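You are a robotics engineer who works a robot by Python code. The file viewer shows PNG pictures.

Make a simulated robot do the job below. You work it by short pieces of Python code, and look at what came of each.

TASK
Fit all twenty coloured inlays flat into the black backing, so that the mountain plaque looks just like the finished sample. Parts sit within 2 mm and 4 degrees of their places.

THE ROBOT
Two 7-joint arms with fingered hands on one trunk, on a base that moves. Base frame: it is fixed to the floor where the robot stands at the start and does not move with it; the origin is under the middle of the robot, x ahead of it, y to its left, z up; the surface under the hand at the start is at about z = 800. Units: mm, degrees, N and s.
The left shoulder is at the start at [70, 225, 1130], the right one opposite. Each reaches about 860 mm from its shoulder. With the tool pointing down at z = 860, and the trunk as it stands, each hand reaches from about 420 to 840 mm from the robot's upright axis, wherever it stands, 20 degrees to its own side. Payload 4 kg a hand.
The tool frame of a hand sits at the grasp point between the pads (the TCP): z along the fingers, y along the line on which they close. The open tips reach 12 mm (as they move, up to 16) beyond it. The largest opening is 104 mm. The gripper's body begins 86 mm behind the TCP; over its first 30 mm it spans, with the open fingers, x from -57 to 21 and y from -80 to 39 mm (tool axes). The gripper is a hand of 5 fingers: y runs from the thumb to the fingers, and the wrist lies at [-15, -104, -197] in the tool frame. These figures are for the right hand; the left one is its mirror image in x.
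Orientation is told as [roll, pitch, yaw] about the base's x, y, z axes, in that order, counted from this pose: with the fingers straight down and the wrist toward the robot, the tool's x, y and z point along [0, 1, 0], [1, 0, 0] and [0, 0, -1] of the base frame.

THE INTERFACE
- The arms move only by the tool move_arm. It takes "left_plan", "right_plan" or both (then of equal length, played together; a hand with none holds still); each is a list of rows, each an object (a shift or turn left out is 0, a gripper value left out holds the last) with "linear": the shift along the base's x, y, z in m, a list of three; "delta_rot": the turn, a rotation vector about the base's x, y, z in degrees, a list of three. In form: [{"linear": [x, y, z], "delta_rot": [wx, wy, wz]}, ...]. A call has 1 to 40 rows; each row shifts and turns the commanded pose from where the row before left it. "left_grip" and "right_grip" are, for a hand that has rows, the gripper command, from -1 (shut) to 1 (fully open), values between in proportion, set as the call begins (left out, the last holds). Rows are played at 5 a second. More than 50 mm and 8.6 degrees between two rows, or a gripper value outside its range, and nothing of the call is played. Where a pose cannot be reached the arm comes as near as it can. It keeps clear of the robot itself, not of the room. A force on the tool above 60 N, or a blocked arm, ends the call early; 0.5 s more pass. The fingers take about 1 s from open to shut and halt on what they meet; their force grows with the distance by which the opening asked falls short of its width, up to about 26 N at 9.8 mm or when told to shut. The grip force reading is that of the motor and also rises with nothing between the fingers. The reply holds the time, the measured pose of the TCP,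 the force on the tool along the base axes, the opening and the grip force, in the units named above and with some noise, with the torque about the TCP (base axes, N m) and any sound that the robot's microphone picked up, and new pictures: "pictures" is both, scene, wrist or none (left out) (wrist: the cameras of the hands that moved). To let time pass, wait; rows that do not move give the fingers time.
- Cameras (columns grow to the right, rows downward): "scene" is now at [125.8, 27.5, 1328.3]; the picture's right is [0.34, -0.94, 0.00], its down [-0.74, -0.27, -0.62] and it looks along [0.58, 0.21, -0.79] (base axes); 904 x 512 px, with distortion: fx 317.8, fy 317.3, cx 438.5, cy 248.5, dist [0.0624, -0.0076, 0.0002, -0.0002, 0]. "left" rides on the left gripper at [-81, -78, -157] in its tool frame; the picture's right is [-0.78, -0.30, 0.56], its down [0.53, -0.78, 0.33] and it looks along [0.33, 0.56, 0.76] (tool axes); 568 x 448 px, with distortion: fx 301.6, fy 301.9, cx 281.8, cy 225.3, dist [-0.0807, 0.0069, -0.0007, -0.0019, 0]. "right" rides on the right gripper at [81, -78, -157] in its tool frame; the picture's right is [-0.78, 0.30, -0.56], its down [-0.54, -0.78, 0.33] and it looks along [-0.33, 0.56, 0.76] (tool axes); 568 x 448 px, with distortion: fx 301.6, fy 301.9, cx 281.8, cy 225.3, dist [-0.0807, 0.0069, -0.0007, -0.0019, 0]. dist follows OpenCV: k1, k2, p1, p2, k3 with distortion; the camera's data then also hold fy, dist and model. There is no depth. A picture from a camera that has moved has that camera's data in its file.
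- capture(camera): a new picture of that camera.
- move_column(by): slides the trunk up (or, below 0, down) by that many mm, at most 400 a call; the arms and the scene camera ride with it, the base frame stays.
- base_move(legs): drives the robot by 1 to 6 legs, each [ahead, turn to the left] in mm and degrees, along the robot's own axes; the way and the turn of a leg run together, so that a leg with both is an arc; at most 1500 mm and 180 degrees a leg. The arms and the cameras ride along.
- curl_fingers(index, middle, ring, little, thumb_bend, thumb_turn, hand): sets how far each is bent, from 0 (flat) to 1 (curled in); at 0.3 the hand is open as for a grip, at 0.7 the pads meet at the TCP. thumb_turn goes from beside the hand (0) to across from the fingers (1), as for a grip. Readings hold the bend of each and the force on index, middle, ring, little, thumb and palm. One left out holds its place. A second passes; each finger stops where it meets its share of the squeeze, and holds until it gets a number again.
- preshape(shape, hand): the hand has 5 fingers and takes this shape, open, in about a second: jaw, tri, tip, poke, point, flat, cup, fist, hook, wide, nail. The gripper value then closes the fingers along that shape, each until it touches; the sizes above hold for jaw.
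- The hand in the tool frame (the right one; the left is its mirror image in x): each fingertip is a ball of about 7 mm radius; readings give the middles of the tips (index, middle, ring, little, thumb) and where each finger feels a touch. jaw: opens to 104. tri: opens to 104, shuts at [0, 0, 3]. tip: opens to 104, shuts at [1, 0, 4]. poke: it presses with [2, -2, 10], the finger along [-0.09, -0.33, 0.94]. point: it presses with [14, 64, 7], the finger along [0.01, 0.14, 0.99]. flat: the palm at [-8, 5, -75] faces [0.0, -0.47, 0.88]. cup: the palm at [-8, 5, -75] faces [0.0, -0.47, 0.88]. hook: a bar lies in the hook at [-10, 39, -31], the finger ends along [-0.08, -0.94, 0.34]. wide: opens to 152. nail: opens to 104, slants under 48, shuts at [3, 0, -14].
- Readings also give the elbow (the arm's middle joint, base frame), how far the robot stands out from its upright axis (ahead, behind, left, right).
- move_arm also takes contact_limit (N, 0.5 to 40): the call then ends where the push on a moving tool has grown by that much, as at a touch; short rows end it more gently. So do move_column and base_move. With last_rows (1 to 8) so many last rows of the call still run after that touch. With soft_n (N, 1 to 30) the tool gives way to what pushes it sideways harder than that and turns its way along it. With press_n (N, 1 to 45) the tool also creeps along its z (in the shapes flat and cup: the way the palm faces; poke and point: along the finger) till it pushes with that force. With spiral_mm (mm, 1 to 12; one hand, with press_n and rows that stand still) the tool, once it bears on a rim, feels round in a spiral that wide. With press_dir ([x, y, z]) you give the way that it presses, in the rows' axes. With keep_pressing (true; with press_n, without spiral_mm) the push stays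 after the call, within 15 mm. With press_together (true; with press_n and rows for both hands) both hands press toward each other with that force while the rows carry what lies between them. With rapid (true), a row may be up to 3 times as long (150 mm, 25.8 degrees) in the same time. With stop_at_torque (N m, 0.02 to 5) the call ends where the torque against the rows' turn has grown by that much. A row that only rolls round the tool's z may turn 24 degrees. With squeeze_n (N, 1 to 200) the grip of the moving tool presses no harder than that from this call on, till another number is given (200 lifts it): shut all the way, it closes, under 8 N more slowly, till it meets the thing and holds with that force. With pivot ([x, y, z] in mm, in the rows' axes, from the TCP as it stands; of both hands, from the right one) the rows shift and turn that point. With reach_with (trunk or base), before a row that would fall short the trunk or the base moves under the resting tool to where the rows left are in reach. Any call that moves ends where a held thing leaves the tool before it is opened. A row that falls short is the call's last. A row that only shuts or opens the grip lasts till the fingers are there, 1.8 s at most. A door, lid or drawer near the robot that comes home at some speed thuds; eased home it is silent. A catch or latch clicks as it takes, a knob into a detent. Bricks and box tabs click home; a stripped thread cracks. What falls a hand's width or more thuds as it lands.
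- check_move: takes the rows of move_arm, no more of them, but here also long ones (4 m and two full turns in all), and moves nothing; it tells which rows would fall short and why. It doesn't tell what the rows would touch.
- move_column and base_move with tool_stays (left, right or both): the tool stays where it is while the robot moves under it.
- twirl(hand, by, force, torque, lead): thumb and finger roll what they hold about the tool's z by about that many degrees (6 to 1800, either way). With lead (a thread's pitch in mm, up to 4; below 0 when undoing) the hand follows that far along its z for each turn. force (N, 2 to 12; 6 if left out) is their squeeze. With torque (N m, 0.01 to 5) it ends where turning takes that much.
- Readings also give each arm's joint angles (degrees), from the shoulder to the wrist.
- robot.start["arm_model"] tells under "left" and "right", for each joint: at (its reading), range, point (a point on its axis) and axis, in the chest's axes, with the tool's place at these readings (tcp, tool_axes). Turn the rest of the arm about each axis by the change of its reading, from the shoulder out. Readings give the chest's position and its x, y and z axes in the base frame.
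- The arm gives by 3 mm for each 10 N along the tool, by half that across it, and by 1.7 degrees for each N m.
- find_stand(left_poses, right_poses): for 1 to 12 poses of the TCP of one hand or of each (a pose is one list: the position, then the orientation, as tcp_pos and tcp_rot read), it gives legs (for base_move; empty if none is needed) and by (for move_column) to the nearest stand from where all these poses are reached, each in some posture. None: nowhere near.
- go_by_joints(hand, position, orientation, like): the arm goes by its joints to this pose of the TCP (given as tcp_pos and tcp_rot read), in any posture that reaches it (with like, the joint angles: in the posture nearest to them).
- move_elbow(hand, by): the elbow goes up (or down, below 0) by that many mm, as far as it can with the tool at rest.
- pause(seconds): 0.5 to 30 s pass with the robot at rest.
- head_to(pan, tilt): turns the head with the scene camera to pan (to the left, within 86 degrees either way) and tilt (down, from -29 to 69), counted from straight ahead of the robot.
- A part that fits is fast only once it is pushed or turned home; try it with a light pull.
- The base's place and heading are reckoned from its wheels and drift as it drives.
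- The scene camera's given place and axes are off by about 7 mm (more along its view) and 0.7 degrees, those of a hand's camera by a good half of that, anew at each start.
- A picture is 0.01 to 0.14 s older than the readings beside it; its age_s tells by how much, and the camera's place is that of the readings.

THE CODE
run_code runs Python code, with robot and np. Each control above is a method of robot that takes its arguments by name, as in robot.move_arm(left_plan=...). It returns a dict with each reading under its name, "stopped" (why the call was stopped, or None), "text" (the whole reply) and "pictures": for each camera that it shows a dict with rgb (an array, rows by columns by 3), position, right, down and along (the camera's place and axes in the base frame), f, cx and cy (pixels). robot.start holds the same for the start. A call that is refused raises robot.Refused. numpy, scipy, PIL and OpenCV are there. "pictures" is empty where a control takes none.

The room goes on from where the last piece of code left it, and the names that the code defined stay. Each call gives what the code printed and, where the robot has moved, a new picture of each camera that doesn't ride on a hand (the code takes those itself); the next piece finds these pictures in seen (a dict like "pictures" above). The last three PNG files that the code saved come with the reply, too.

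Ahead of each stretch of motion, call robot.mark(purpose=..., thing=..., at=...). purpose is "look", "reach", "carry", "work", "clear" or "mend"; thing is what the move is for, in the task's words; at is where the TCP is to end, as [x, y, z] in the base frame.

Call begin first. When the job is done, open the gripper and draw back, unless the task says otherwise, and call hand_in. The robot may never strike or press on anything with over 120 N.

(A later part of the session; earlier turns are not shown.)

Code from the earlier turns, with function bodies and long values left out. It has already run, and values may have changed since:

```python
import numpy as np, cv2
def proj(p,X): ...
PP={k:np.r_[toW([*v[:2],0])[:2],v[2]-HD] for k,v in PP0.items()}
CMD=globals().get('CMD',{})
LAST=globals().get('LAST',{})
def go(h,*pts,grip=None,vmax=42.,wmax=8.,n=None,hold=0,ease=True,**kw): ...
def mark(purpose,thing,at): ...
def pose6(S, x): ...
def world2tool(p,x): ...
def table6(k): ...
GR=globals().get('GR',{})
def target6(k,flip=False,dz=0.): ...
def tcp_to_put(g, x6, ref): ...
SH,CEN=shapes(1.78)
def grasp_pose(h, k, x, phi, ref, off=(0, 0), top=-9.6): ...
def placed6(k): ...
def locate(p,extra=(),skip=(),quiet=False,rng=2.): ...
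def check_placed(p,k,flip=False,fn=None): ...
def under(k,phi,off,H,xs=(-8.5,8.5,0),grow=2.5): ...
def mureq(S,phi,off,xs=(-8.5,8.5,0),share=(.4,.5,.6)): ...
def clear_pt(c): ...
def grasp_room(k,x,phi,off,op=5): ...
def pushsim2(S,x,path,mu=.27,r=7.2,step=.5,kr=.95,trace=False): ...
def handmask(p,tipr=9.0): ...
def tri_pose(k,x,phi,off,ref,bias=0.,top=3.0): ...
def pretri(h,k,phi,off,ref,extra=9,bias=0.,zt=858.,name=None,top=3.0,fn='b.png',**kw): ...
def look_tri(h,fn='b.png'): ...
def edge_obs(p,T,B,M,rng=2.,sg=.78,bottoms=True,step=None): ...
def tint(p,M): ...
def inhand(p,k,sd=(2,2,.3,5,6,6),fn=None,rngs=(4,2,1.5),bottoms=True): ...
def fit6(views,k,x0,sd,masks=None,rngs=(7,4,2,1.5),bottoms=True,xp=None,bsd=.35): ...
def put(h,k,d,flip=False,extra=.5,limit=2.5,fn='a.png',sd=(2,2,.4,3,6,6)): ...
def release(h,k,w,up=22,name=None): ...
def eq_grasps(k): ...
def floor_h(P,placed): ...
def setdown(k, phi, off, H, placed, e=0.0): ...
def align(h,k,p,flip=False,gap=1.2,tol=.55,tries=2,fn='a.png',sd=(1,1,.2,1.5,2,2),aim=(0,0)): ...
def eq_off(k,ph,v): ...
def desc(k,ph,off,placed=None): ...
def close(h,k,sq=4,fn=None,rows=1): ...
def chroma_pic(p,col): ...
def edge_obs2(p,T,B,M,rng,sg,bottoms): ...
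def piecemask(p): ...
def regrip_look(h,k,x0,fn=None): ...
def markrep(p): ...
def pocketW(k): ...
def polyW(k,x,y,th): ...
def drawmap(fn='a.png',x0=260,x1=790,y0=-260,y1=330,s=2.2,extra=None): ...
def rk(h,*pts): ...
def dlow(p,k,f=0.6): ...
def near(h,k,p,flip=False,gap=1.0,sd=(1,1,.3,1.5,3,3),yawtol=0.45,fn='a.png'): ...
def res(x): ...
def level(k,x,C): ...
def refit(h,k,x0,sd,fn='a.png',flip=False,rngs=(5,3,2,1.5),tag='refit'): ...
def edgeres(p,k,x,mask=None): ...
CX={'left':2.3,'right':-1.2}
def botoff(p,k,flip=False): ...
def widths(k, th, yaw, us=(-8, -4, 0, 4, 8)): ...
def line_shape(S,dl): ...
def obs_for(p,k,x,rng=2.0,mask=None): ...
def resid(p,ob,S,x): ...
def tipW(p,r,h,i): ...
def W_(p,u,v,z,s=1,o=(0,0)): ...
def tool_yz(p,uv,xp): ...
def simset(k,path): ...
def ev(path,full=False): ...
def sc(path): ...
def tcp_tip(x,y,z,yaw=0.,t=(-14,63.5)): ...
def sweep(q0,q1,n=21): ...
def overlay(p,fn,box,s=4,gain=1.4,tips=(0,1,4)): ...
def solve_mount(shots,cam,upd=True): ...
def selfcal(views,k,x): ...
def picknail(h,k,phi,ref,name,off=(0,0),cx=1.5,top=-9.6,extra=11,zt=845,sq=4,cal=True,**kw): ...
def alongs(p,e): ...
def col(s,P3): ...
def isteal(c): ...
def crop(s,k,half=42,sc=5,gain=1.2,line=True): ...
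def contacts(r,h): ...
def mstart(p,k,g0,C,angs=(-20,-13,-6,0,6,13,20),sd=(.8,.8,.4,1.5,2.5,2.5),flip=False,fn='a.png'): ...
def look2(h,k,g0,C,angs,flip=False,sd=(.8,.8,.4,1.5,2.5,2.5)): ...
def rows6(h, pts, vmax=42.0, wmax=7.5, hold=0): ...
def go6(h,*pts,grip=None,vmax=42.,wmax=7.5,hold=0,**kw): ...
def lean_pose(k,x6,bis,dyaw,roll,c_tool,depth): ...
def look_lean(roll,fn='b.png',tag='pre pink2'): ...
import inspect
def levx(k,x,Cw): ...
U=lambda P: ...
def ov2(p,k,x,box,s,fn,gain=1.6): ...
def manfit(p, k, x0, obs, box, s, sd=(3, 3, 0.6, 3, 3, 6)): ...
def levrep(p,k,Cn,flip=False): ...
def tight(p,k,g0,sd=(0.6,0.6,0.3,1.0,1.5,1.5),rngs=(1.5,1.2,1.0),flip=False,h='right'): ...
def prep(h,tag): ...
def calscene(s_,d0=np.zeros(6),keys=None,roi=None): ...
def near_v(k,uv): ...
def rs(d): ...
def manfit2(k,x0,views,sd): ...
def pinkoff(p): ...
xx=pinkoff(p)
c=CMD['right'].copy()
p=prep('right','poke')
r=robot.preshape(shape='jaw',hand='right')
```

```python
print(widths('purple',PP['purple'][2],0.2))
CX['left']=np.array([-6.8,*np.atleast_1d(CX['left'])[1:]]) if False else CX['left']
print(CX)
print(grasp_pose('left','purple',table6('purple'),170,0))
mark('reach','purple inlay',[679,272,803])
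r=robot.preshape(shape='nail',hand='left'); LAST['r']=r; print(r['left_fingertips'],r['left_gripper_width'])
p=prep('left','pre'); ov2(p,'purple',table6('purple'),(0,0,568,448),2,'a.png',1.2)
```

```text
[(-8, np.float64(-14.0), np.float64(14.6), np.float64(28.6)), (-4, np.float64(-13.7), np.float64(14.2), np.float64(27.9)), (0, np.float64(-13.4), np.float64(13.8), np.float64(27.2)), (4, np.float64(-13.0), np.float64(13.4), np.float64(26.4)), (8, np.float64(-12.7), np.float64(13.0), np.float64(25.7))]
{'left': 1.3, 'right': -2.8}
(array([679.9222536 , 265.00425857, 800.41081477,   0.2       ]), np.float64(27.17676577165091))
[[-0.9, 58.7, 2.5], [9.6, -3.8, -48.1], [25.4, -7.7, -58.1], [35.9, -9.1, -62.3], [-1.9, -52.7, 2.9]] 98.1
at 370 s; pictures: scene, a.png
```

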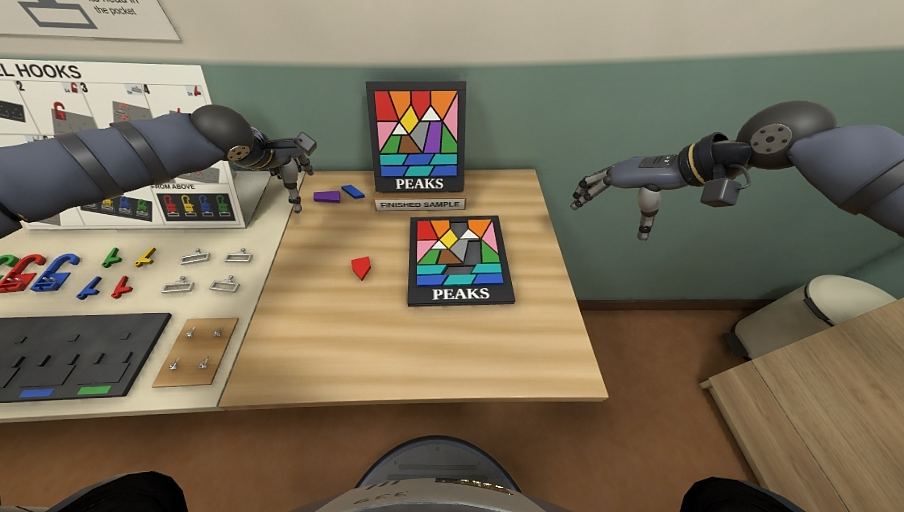

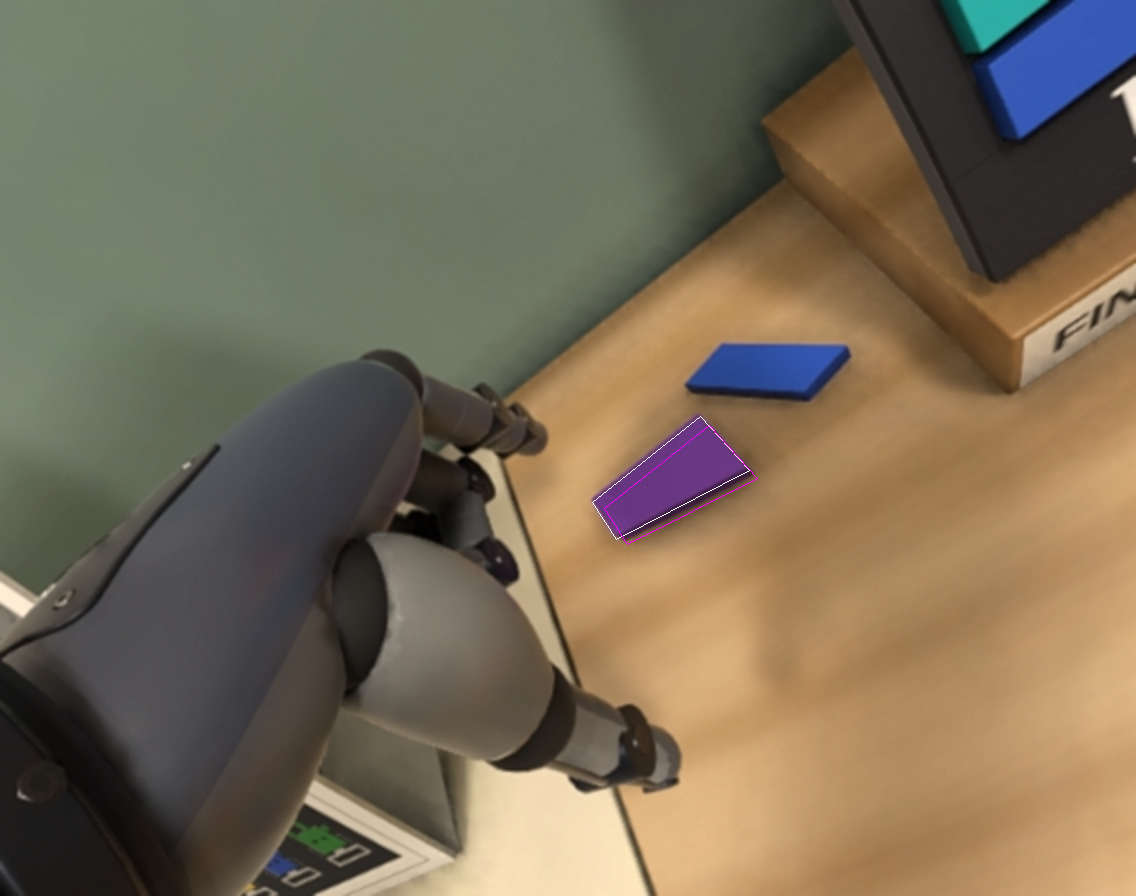

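```python
out=picknail('left','purple',170,0,'purple',cx=-6.5)
r=LAST['r']; print(r.get('left_touch'), GR['left'][0], CMD['left'])
```

```text
t371.5 left tcp [683.6 272.4 812.9] rpy [-0.  -0.2  0.1] cmd [679.9 272.8 813.    0.2] F [0.  0.  0.1] w 38.4 gf 0.1 tips [-1.5, 26.8, -13.7] [-1.6, -26.4, -14.8] ff [0.0, 0.0, 0.0, 0.0, 0.1, 0.1] stop None
    {"left joints allow a turn about the tool's z of": [80.0, -100.0]}
locate dev [-0.5   0.19 -0.17  0.    0.   -0.01] sd [0.31 0.19 0.46] ribs 0  edges 0  {'blueM': 0.12} true-cmd [ 3.63 -0.33 -0.47] [ 0.05 -0.24 -0.09]
pick purple [ 0.35 -0.    0.15] {'n': 29, 'rms': 0.52, 'sd': array([0.04, 0.06, 0.05, 0.12, 0.05, 0.05]), 'edges': [0, 1, 2, 3], 'bias': 0.09}
to go [ -3.3    0.33 -12.12   0.24] width 27.2
selfcal purple [[0.05, 0.01], [-0.12, -0.12], [0.14, 0.25], [0.03, -0.03]] 11.5 5.2
t372.6 left tcp [680.2 274.2 799.4] rpy [-0.  -0.2  0.1] cmd [676.6 273.1 800.2   0.2] F [-0.6  0.3  0. ] w 38.4 gf 0.0 tips [-1.5, 26.8, -13.7] [-1.6, -26.4, -14.8] ff [0.0, 0.0, 0.0, 0.0, 0.0, 0.0] stop None
    {"left joints allow a turn about the tool's z of": [80.0, -100.0]}
t374.1 left tcp [678.7 273.7 800.2] rpy [-0.  -0.2  0.1] cmd [676.6 273.1 800.2   0.2] F [-1.2  0.2  1.2] w 20.2 gf 3.7 tips [-2.4, 14.0, -13.0] [-2.0, -24.0, -13.5] ff [4.4, 0.0, 0.0, 0.0, 6.2, 0.0] stop None
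    {'left_mean force': [0.1, 0.18, 0.35], 'left_touch': [[-2.8, 8.5, -9.3], None, None, None, [-1.9, -18.4, -7.8]], "left joints allow a turn about the tool's z of": [80.0, -100.0]}
[[-2.4, 14.0, -13.0], [9.6, -3.9, -49.2]]
locate dev [ 0.29  0.1   0.13 -0.   -0.    0.01] sd [0.33 0.19 0.45] ribs 0  edges 0  {'blueM': 0.07} true-cmd [2.73 0.51 0.08] [ 0.   -0.26 -0.06]
gripped purple [-0.74 -0.47 -0.   -0.85 -0.01  0.  ] {'n': 7, 'rms': 0.87, 'sd': array([0.36, 0.19, 0.05, 0.58, 0.4 , 0.4 ]), 'edges': [1, 2], 'bias': -0.0} in tool [-7.8  -0.99 -9.75]
[[-2.8, 8.5, -9.3], None, None, None, [-1.9, -18.4, -7.8]] [-7.80423524 -0.98963527 -9.75257903] [676.59543706 273.13202291 800.17899575   0.2       ]
at 374 s; pictures: scene, c.png, b.png
```

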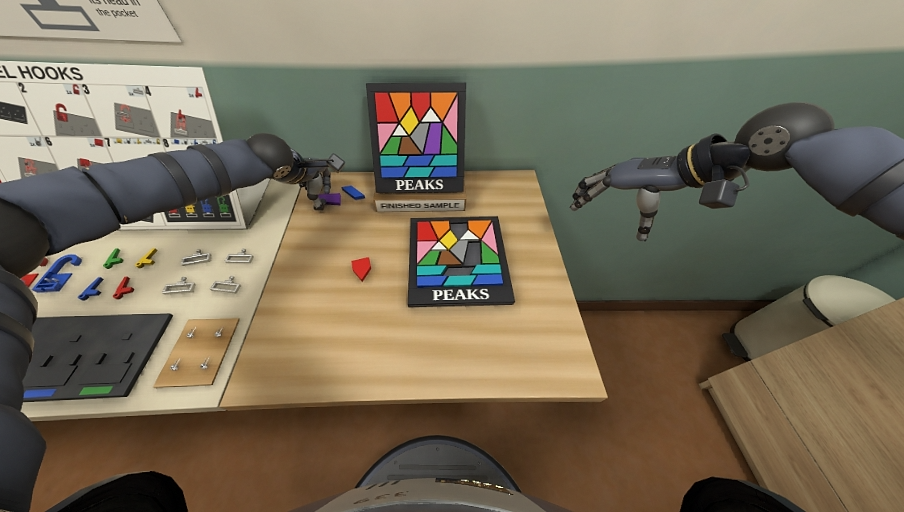

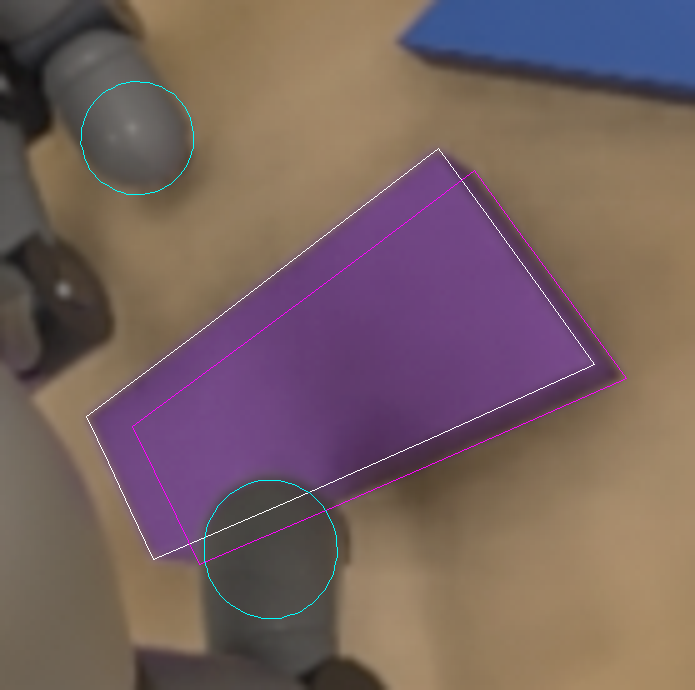

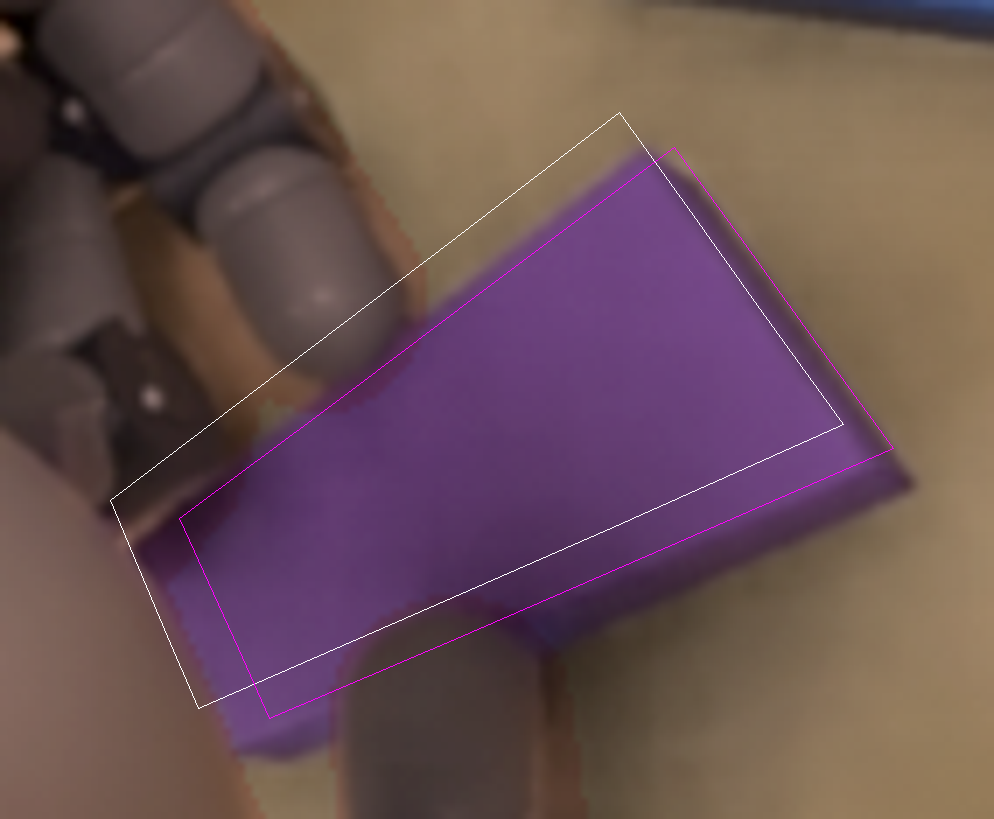

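```python
p=prep('left','grip'); locate(p)
x0=table6('purple')+[-4.8,0,0,0,0,0]
xx,info=fit6([p],'purple',x0,(3,3,0.3,3,2,2),masks=[piecemask(p)],rngs=(5,3,2,1.5)); print(np.round(xx-table6('purple'),2),info['n'],info['rms'],info['edges'])
g=world2tool(p,xx); print(g[0]); GR['left']=g
u=np.array(proj(p,pose6(SH['purple'],xx)[0])); b=(int(u[:,0].min()-20),int(u[:,1].min()-25),int(u[:,0].max()+25),int(u[:,1].max()+20))
ov2(p,'purple',xx,b,7,'a.png')
q=tcp_to_put(g,target6('purple'),-98); print(q, rk('left',[660,260,850,0],[580,100,855,-50],[q[0],q[1],830,q[3]],[q[0],q[1],812,q[3]]))
```

```text
locate dev [ 0.29  0.1   0.13 -0.   -0.    0.01] sd [0.33 0.19 0.45] ribs 0  edges 0  {'blueM': 0.07} true-cmd [2.73 0.5  0.08] [ 0.   -0.26 -0.06]
[-5.02 -1.01 -0.13  0.1   0.59 -0.31] 20 0.57 [0, 1, 2]
[-8.33736282 -5.26180725 -9.64386011]
[517.63649351 -74.844329   810.66540951 -97.87228909] every row is in reach
left fingertips at the last pose, as now bent (base frame): [[620.0, 48.0, 824.0], [639.0, 57.0, 860.0], [654.0, 51.0, 868.0], [664.0, 46.0, 875.0], [639.0, 78.0, 825.0]]
at 374 s; pictures: scene, a.png
```

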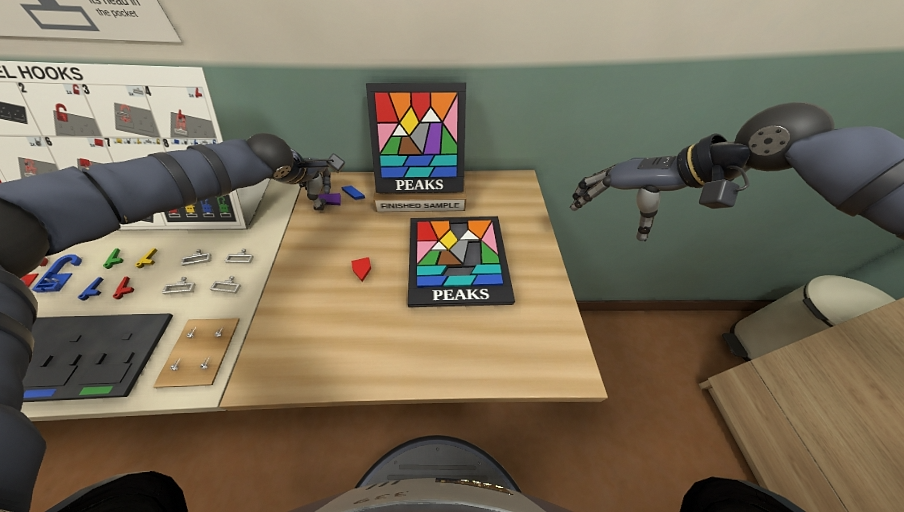

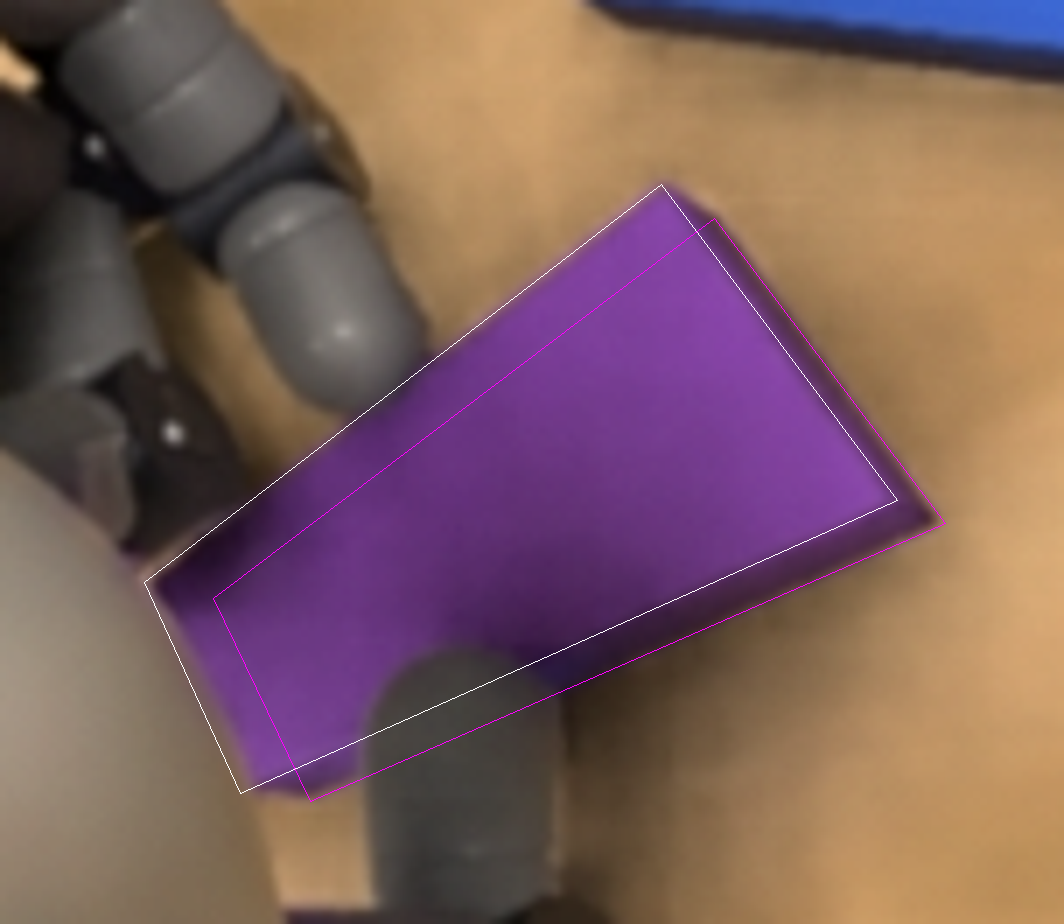

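```python
c=CMD['left'].copy(); G0=GR['left']
mark('carry','purple inlay',[q[0],q[1],813])
D1=[c+[0,0,8,0],c+[-6,-2,28,0],[610,215,850,-18],[550,70,853,-62],[q[0]+4,q[1]+14,845,q[3]+4],[q[0],q[1],828,q[3]]]
r=go('left',*D1,vmax=34,hold=1)
Cn=contacts(r,'left'); print(Cn)
p=look2('left','purple',G0,Cn,(-16,-11,-6,0,6,11,16))
d=levrep(p,'purple',Cn)
```

```text
t377.6 left tcp [517.6 -74.6 826. ] rpy [ -0.1  -0.5 -97.8] cmd [517.6 -74.8 828.  -97.9] F [-0.3  0.3  0. ] w 19.3 gf 4.1 tips [-2.4, 14.0, -13.0] [-2.1, -23.4, -13.7] ff [4.9, 0.0, 0.1, 0.0, 4.9, 0.0] stop None
    {'left_touch': [[-0.7, 9.5, -6.3], None, None, None, [-0.9, -16.7, -7.0]], "left joints allow a turn about the tool's z of": [70.0, -190.0]}
[[ -0.7   9.5  -6.3]
 [ -0.9 -16.7  -7. ]]
locate dev [ 1.04  0.04 -0.17 -0.08 -0.05  0.01] sd [0.03 0.04 0.07] ribs 0  edges 89 0.99 {} true-cmd [ 1.18  0.74 -2.35] [ 0.   -0.63  0.07]
 cand -0.86 6 [510.84 -68.16 834.28 -87.29  -1.76  -4.12] 20 0.51 [0, 1, 2] -0.17
 cand -0.76 0 [510.57 -67.84 834.89 -87.55  -1.87  -3.32] 20 0.53 [0, 1, 2] -0.31
 cand -0.36 11 [511.06 -68.42 833.76 -87.03  -1.67  -4.93] 19 0.59 [0, 1, 2] -0.04
[[1.35, 0.2, 16.03], [1.46, -0.15, 11.34], [1.57, -0.12, 12.49], [1.43, 0.21, 16.77]]
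tool x [1.32 1.47 1.58 1.39] tool y [-0.38 -0.05 -0.09 -0.41] ux [ 0.99 -0.14] uy [-0.14 -0.99]
tcp z 825.65
levelled off [ 0.91  0.26 14.58  0.26] g [-8.71 -4.71 -8.68] tcp [518.82 -74.1  825.65]
at 378 s; pictures: scene, a.png
```

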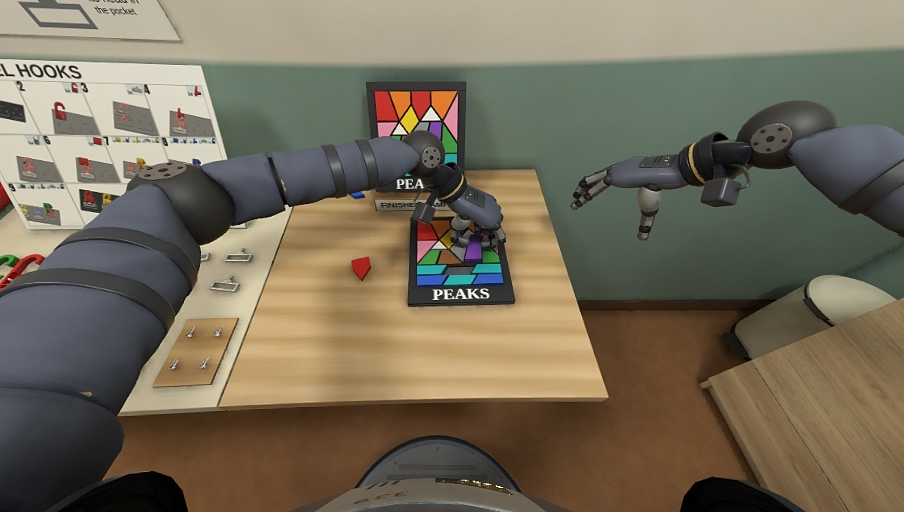

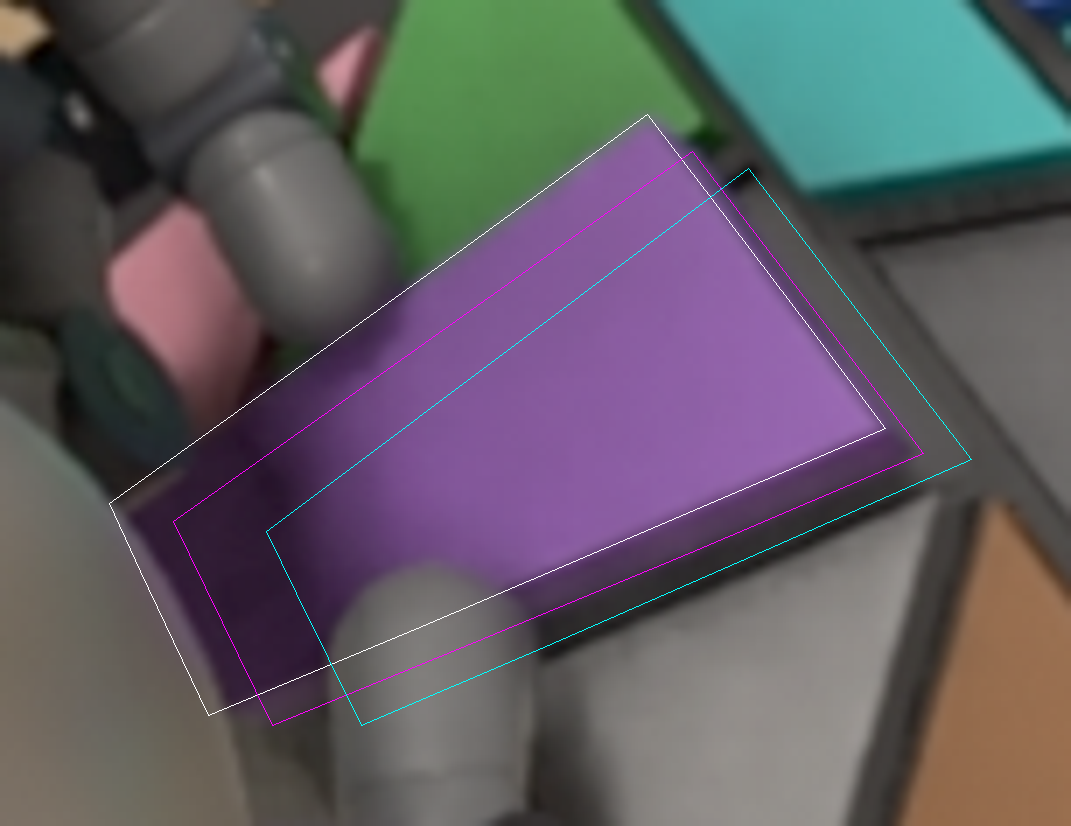

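```python
G0=p['g']; c=CMD['left'].copy()
r=go('left',c+[-0.9,-0.2,-2,0],c+[-0.9,-0.2,-6.3,0],vmax=4,hold=1,contact_limit=3)
Cn=contacts(r,'left')
p=look2('left','purple',G0,Cn,(-3,0,3),sd=(0.6,0.6,0.3,1.0,1.5,1.5))
d=levrep(p,'purple',Cn)
```

```text
t378.6 left tcp [519.5 -76.2 821.4] rpy [  0.1  -0.5 -97.7] cmd [516.7 -75.  821.7 -97.9] F [ 0.  -0.8 -0.6] w 19.3 gf 4.0 tips [-2.4, 14.0, -13.0] [-2.1, -23.4, -13.7] ff [4.9, 0.0, 0.1, 0.1, 4.9, 0.0] stop None
    {'left_touch': [[0.1, 9.1, -7.5], None, None, None, [-1.4, -17.3, -7.4]], "left joints allow a turn about the tool's z of": [70.0, -190.0]}
locate dev [ 0.1   0.16 -0.27 -0.11 -0.    0.01] sd [0.03 0.04 0.06] ribs 0  edges 88 1.03 {} true-cmd [ 2.98 -0.81 -0.67] [ 0.11 -0.63  0.21]
 cand -1.02 0 [511.67 -69.97 829.51 -87.32  -2.16  -3.86] 21 0.47 [0, 1, 2] -0.23
 cand -0.89 -3 [511.45 -69.77 829.85 -87.64  -2.1   -2.82] 21 0.51 [0, 1, 2] -0.31
 cand -0.8 3 [511.86 -70.16 829.16 -86.96  -2.34  -5.02] 20 0.52 [0, 1, 2] -0.16
[[2.15, -1.69, 11.07], [2.25, -2.02, 6.56], [2.34, -1.98, 7.92], [2.21, -1.67, 11.95]]
tool x [2.36 2.5  2.58 2.41] tool y [1.39 1.7  1.66 1.36] ux [ 0.99 -0.13] uy [-0.13 -0.99]
tcp z 821.03
levelled off [ 1.66 -1.53  9.79  0.23] g [-8.75 -4.67 -8.55] tcp [519.72 -75.85 821.03]
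at 379 s; pictures: scene, a.png
```

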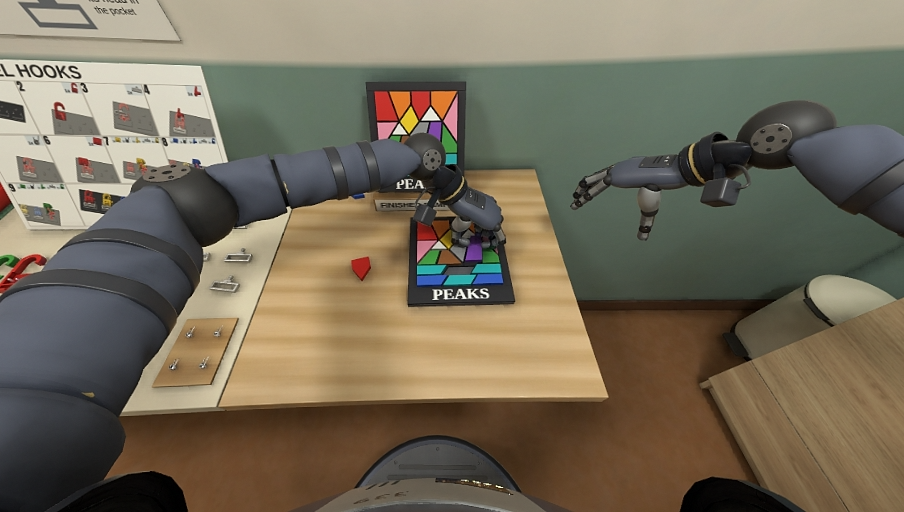

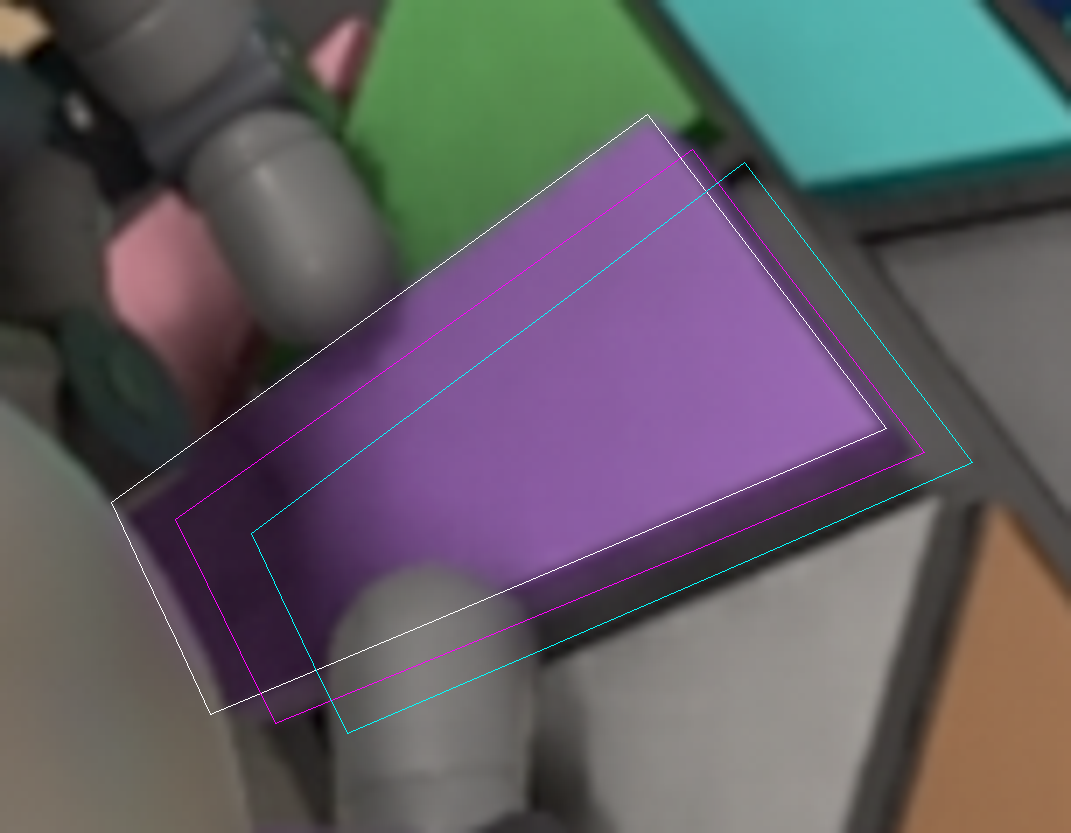

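```python
G0=p['g']; c=CMD['left'].copy()
r=go('left',c+[-2.0,1.75,-1.5,0],vmax=2,hold=1,contact_limit=3)
Cn=contacts(r,'left')
p=look2('left','purple',G0,Cn,(-2,0,2),sd=(0.6,0.6,0.3,1.0,1.5,1.5))
d=levrep(p,'purple',Cn)
```

```text
t379.7 left tcp [516.3 -74.3 818.9] rpy [  0.1  -0.5 -97.7] cmd [514.7 -73.3 820.2 -97.9] F [0.1 0.3 0.2] w 19.3 gf 4.6 tips [-2.4, 14.0, -13.0] [-2.1, -23.4, -13.7] ff [4.9, 0.0, 0.0, 0.0, 4.9, 0.0] stop None
    {'left_touch': [[-0.2, 9.9, -6.6], None, None, None, [-1.0, -16.4, -7.1]], "left joints allow a turn about the tool's z of": [70.0, -190.0]}
locate dev [ 0.66  0.02  0.35 -0.12  0.01  0.03] sd [0.03 0.04 0.06] ribs 0  edges 87 1.05 {} true-cmd [ 2.44 -0.42 -0.86] [ 0.09 -0.61  0.21]
 cand -0.67 2 [509.3  -68.02 827.56 -87.29  -1.2   -4.59] 16 0.44 [0, 1, 2] -0.03
 cand -0.65 0 [509.18 -67.89 827.82 -87.49  -0.84  -4.02] 15 0.44 [0, 1, 2] -0.03
 cand -0.54 -2 [509.05 -67.76 828.07 -87.67  -0.58  -3.51] 15 0.46 [0, 1, 2] -0.04
[[-0.12, 0.43, 9.65], [0.02, 0.1, 4.58], [0.14, 0.12, 5.43], [-0.05, 0.44, 10.18]]
tool x [-0.18  0.    0.12 -0.1 ] tool y [-0.41 -0.1  -0.14 -0.43] ux [ 0.99 -0.13] uy [-0.13 -0.99]
tcp z 819.34
levelled off [-0.66  0.44  7.92  0.27] g [-8.55 -4.51 -8.29] tcp [517.17 -73.71 819.34]
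at 380 s; pictures: scene, a.png
```

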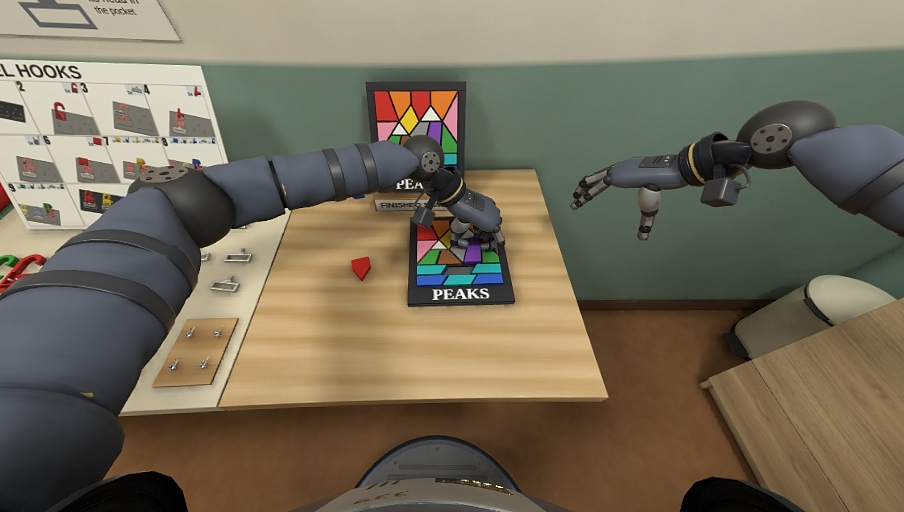

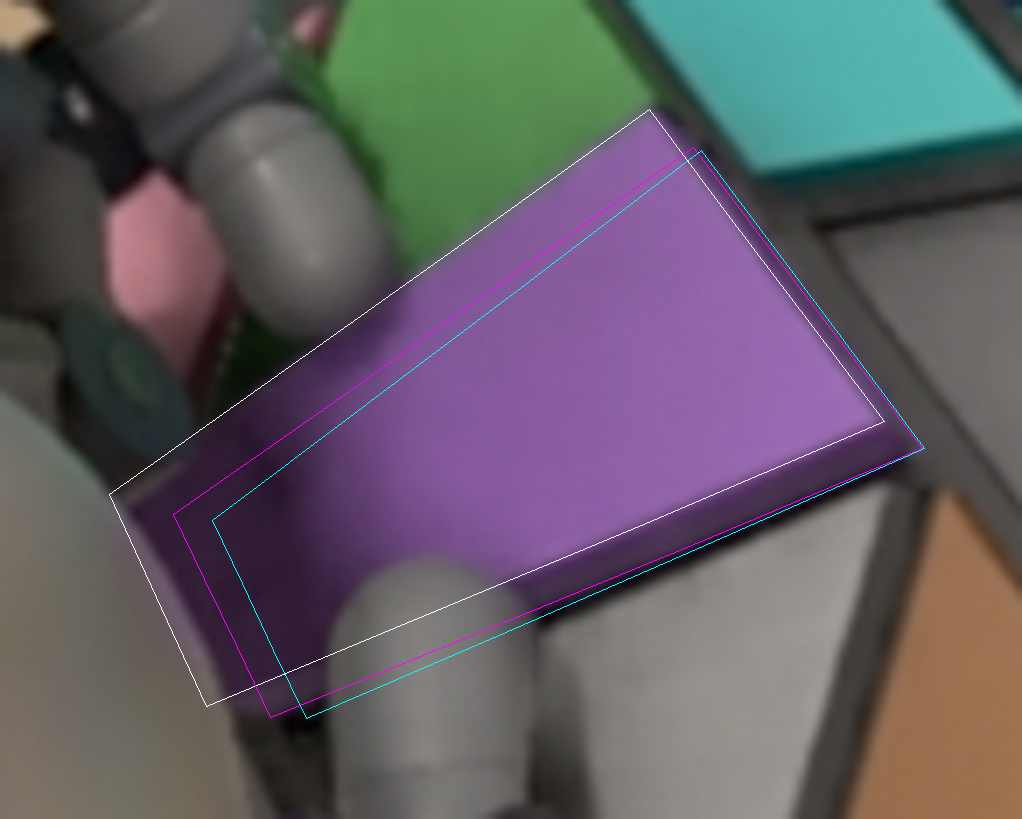

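```python
G0=p['g']; c=CMD['left'].copy()
r=go('left',c+[0,0,-5.8,0],vmax=2,hold=1,contact_limit=2.5)
Cn=contacts(r,'left')
p=look2('left','purple',G0,Cn,(-5,-2,0,2,5),sd=(0.6,0.6,0.3,1.0,1.5,1.5))
d=levrep(p,'purple',Cn)
```

```text
t381.0 left tcp [515.8 -72.7 814.6] rpy [  0.1  -0.5 -97.7] cmd [514.7 -73.3 814.4 -97.9] F [ 0.9 -0.7  0.4] w 19.3 gf 4.4 tips [-2.4, 14.0, -13.0] [-2.1, -23.4, -13.7] ff [5.8, 0.0, 0.0, 0.1, 5.6, 0.1] stop None
    {'left_touch': [[-1.5, 9.8, -7.6], None, None, None, [-1.0, -17.2, -6.7]], "left joints allow a turn about the tool's z of": [70.0, -190.0]}
locate dev [ 1.09 -0.93 -0.62 -0.11  0.01  0.04] sd [0.03 0.04 0.06] ribs 0  edges 87 1.09 {} true-cmd [ 2.27 -0.2  -0.33] [ 0.09 -0.63  0.23]
 cand -0.63 -2 [509.28 -67.85 822.73 -87.42   1.22  -2.07] 19 0.61 [0, 1, 2] 0.36
 cand -0.52 -5 [509.01 -67.7  823.02 -87.85   1.46  -1.06] 19 0.68 [0, 1, 2] 0.32
 cand -0.47 0 [509.44 -67.96 822.53 -87.15   1.04  -2.73] 19 0.65 [0, 1, 2] 0.39
[[-0.5, 0.91, 3.7], [-0.5, 0.79, 1.82], [-0.41, 0.8, 1.19], [-0.44, 0.92, 3.28]]
tool x [-0.62 -0.6  -0.51 -0.56] tool y [-0.84 -0.72 -0.74 -0.85] ux [ 0.99 -0.13] uy [-0.13 -0.99]
tcp z 814.07
levelled off [-0.76  0.67  2.64  0.14] g [-8.39 -4.47 -8.72] tcp [517.   -73.5  814.07]
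at 381 s; pictures: scene, a.png
```

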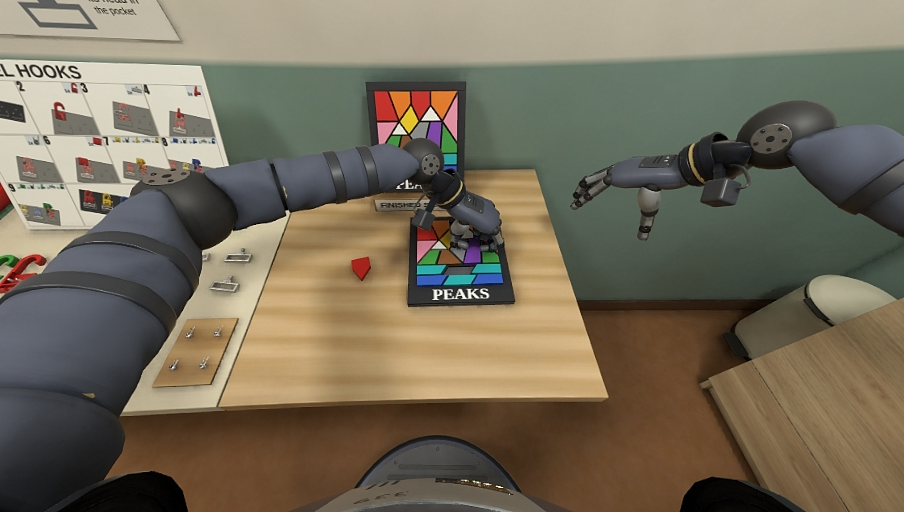

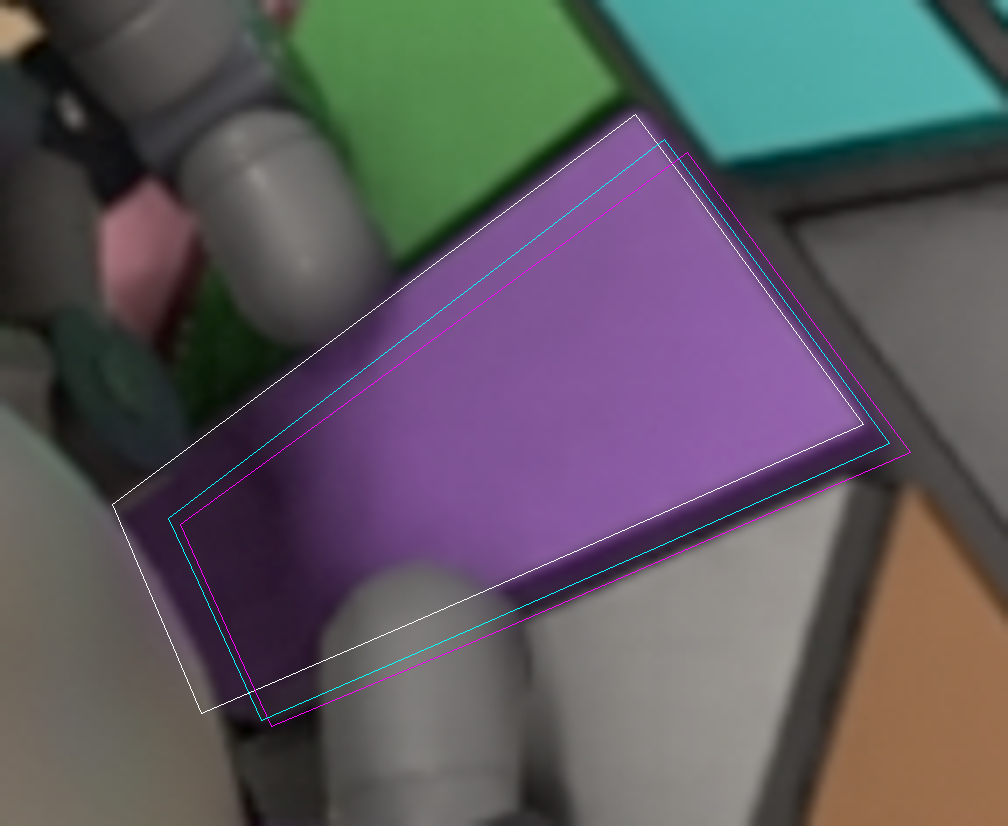

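```python
G0=p['g']; c=CMD['left'].copy()
r=go('left',c+[0.4,-0.7,-0.3,0],vmax=2,hold=1,contact_limit=2.5)
Cn=contacts(r,'left')
p=look2('left','purple',G0,Cn,(-3,0,3),sd=(0.6,0.6,0.3,1.0,1.5,1.5))
d=levrep(p,'purple',Cn)
```

```text
t381.6 left tcp [515.7 -72.8 814.5] rpy [  0.   -0.5 -97.7] cmd [515.1 -74.  814.1 -97.9] F [ 0.9 -0.3  0.1] w 18.8 gf 3.9 tips [-2.4, 14.0, -13.0] [-2.1, -23.4, -13.7] ff [5.9, 0.0, 0.0, 0.0, 5.7, 0.0] stop None
    {'left_touch': [[-0.8, 8.2, -7.4], None, None, None, [-0.6, -17.7, -7.1]], "left joints allow a turn about the tool's z of": [70.0, -190.0]}
locate dev [ 1.09 -0.97 -0.63 -0.1  -0.01  0.03] sd [0.03 0.04 0.06] ribs 0  edges 87 1.08 {} true-cmd [ 1.79  0.39 -0.16] [ 0.04 -0.61  0.19]
 cand -0.73 3 [509.28 -68.01 822.3  -87.34   1.05  -3.48] 19 0.59 [0, 1, 2] 0.42
 cand -0.65 0 [509.02 -67.85 822.61 -87.78   1.31  -2.5 ] 19 0.69 [0, 1, 2] 0.37
 cand -0.46 -3 [508.75 -67.69 822.93 -88.2    1.57  -1.54] 19 0.67 [0, 1, 2] 0.32
[[-0.3, 0.76, 4.03], [-0.25, 0.57, 0.63], [-0.11, 0.58, 0.15], [-0.21, 0.76, 3.69]]
tool x [-0.4  -0.32 -0.19 -0.31] tool y [-0.71 -0.53 -0.56 -0.73] ux [ 0.99 -0.13] uy [-0.13 -0.99]
tcp z 813.94
levelled off [-0.74  0.5   2.43  0.21] g [-8.32 -4.43 -8.41] tcp [516.92 -73.61 813.94]
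at 382 s; pictures: scene, a.png
```

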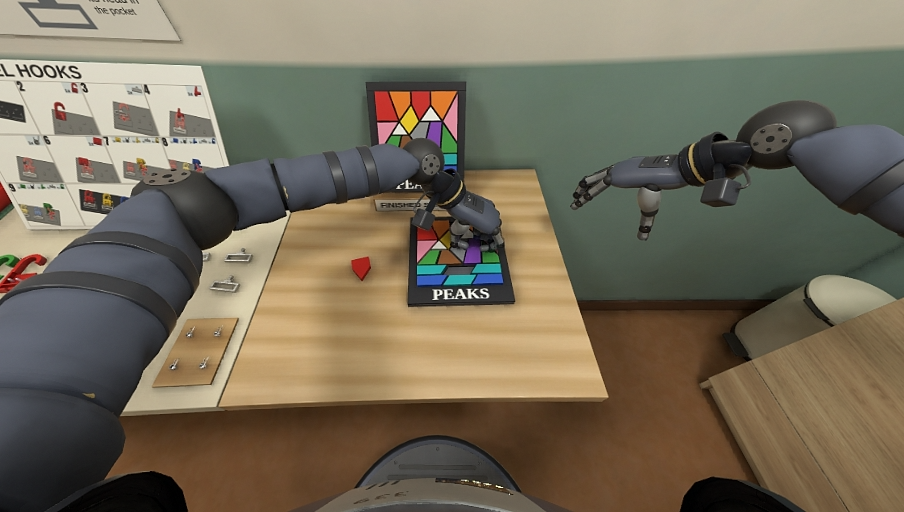

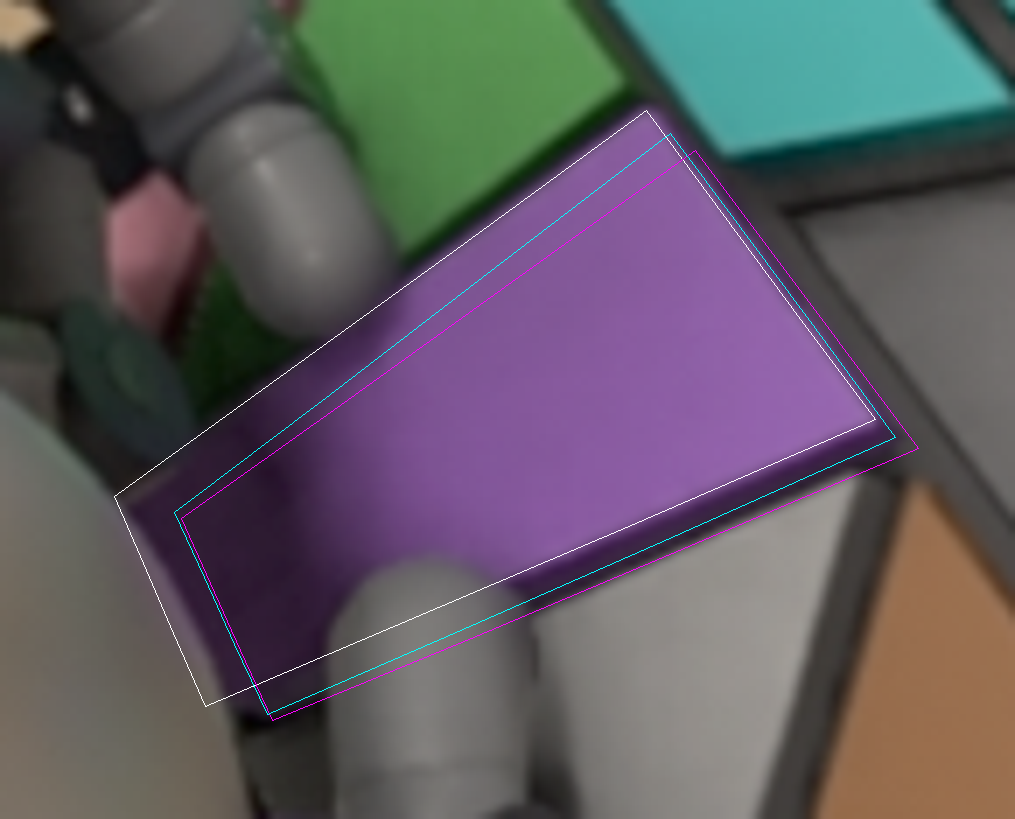

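```python
G0=p['g']; c=CMD['left'].copy()
r=go('left',c+[0.2,-0.8,0.1,0],vmax=2,hold=1,contact_limit=2.5)
Cn=contacts(r,'left')
p=look2('left','purple',G0,Cn,(-2,0,2),sd=(0.6,0.6,0.3,1.0,1.5,1.5))
d=levrep(p,'purple',Cn)
if abs(d[1])<0.6 and abs(d[0])<1.0:
    release('left','purple',36,up=30,name='purple')
    p=prep('left','placed'); check_placed(p,'purple',fn='b.png')
```

```text
t382.2 left tcp [517.4 -74.7 815. ] rpy [  0.1  -0.5 -97.7] cmd [515.3 -74.8 814.2 -97.9] F [0.5 1.1 0.8] w 18.8 gf 4.3 tips [-2.4, 14.0, -13.0] [-2.1, -23.4, -13.7] ff [5.5, 0.0, 0.1, 0.1, 5.8, 0.0] stop None
    {'left_touch': [[-1.7, 8.8, -6.4], None, None, None, [-0.9, -18.1, -6.9]], "left joints allow a turn about the tool's z of": [70.0, -190.0]}
locate dev [ 0.05  0.08 -0.62 -0.1  -0.01  0.06] sd [0.03 0.04 0.06] ribs 0  edges 86 1.07 {} true-cmd [ 2.53  0.06 -0.27] [ 0.08 -0.62  0.23]
 cand 0.05 2 [510.16 -69.2  822.18 -87.36   1.57  -4.36] 16 0.97 [0, 1, 2] 0.39
 cand 0.24 0 [510.06 -69.06 822.45 -87.56   2.26  -3.83] 17 1.09 [0, 1, 2] 0.45
 cand 0.29 -2 [509.91 -68.95 822.67 -87.82   2.56  -3.12] 17 1.07 [0, 1, 2] 0.46
[[0.7, -0.36, 4.46], [0.82, -0.51, 0.27], [0.96, -0.49, -0.48], [0.8, -0.35, 3.94]]
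tool x [0.75 0.88 1.02 0.84] tool y [0.27 0.4  0.36 0.24] ux [ 0.99 -0.13] uy [-0.13 -0.99]
tcp z 813.93
levelled off [ 0.21 -0.66  2.38  0.2 ] g [-8.37 -4.38 -8.31] tcp [517.87 -74.74 813.93]
at 382 s; pictures: scene, a.png
```

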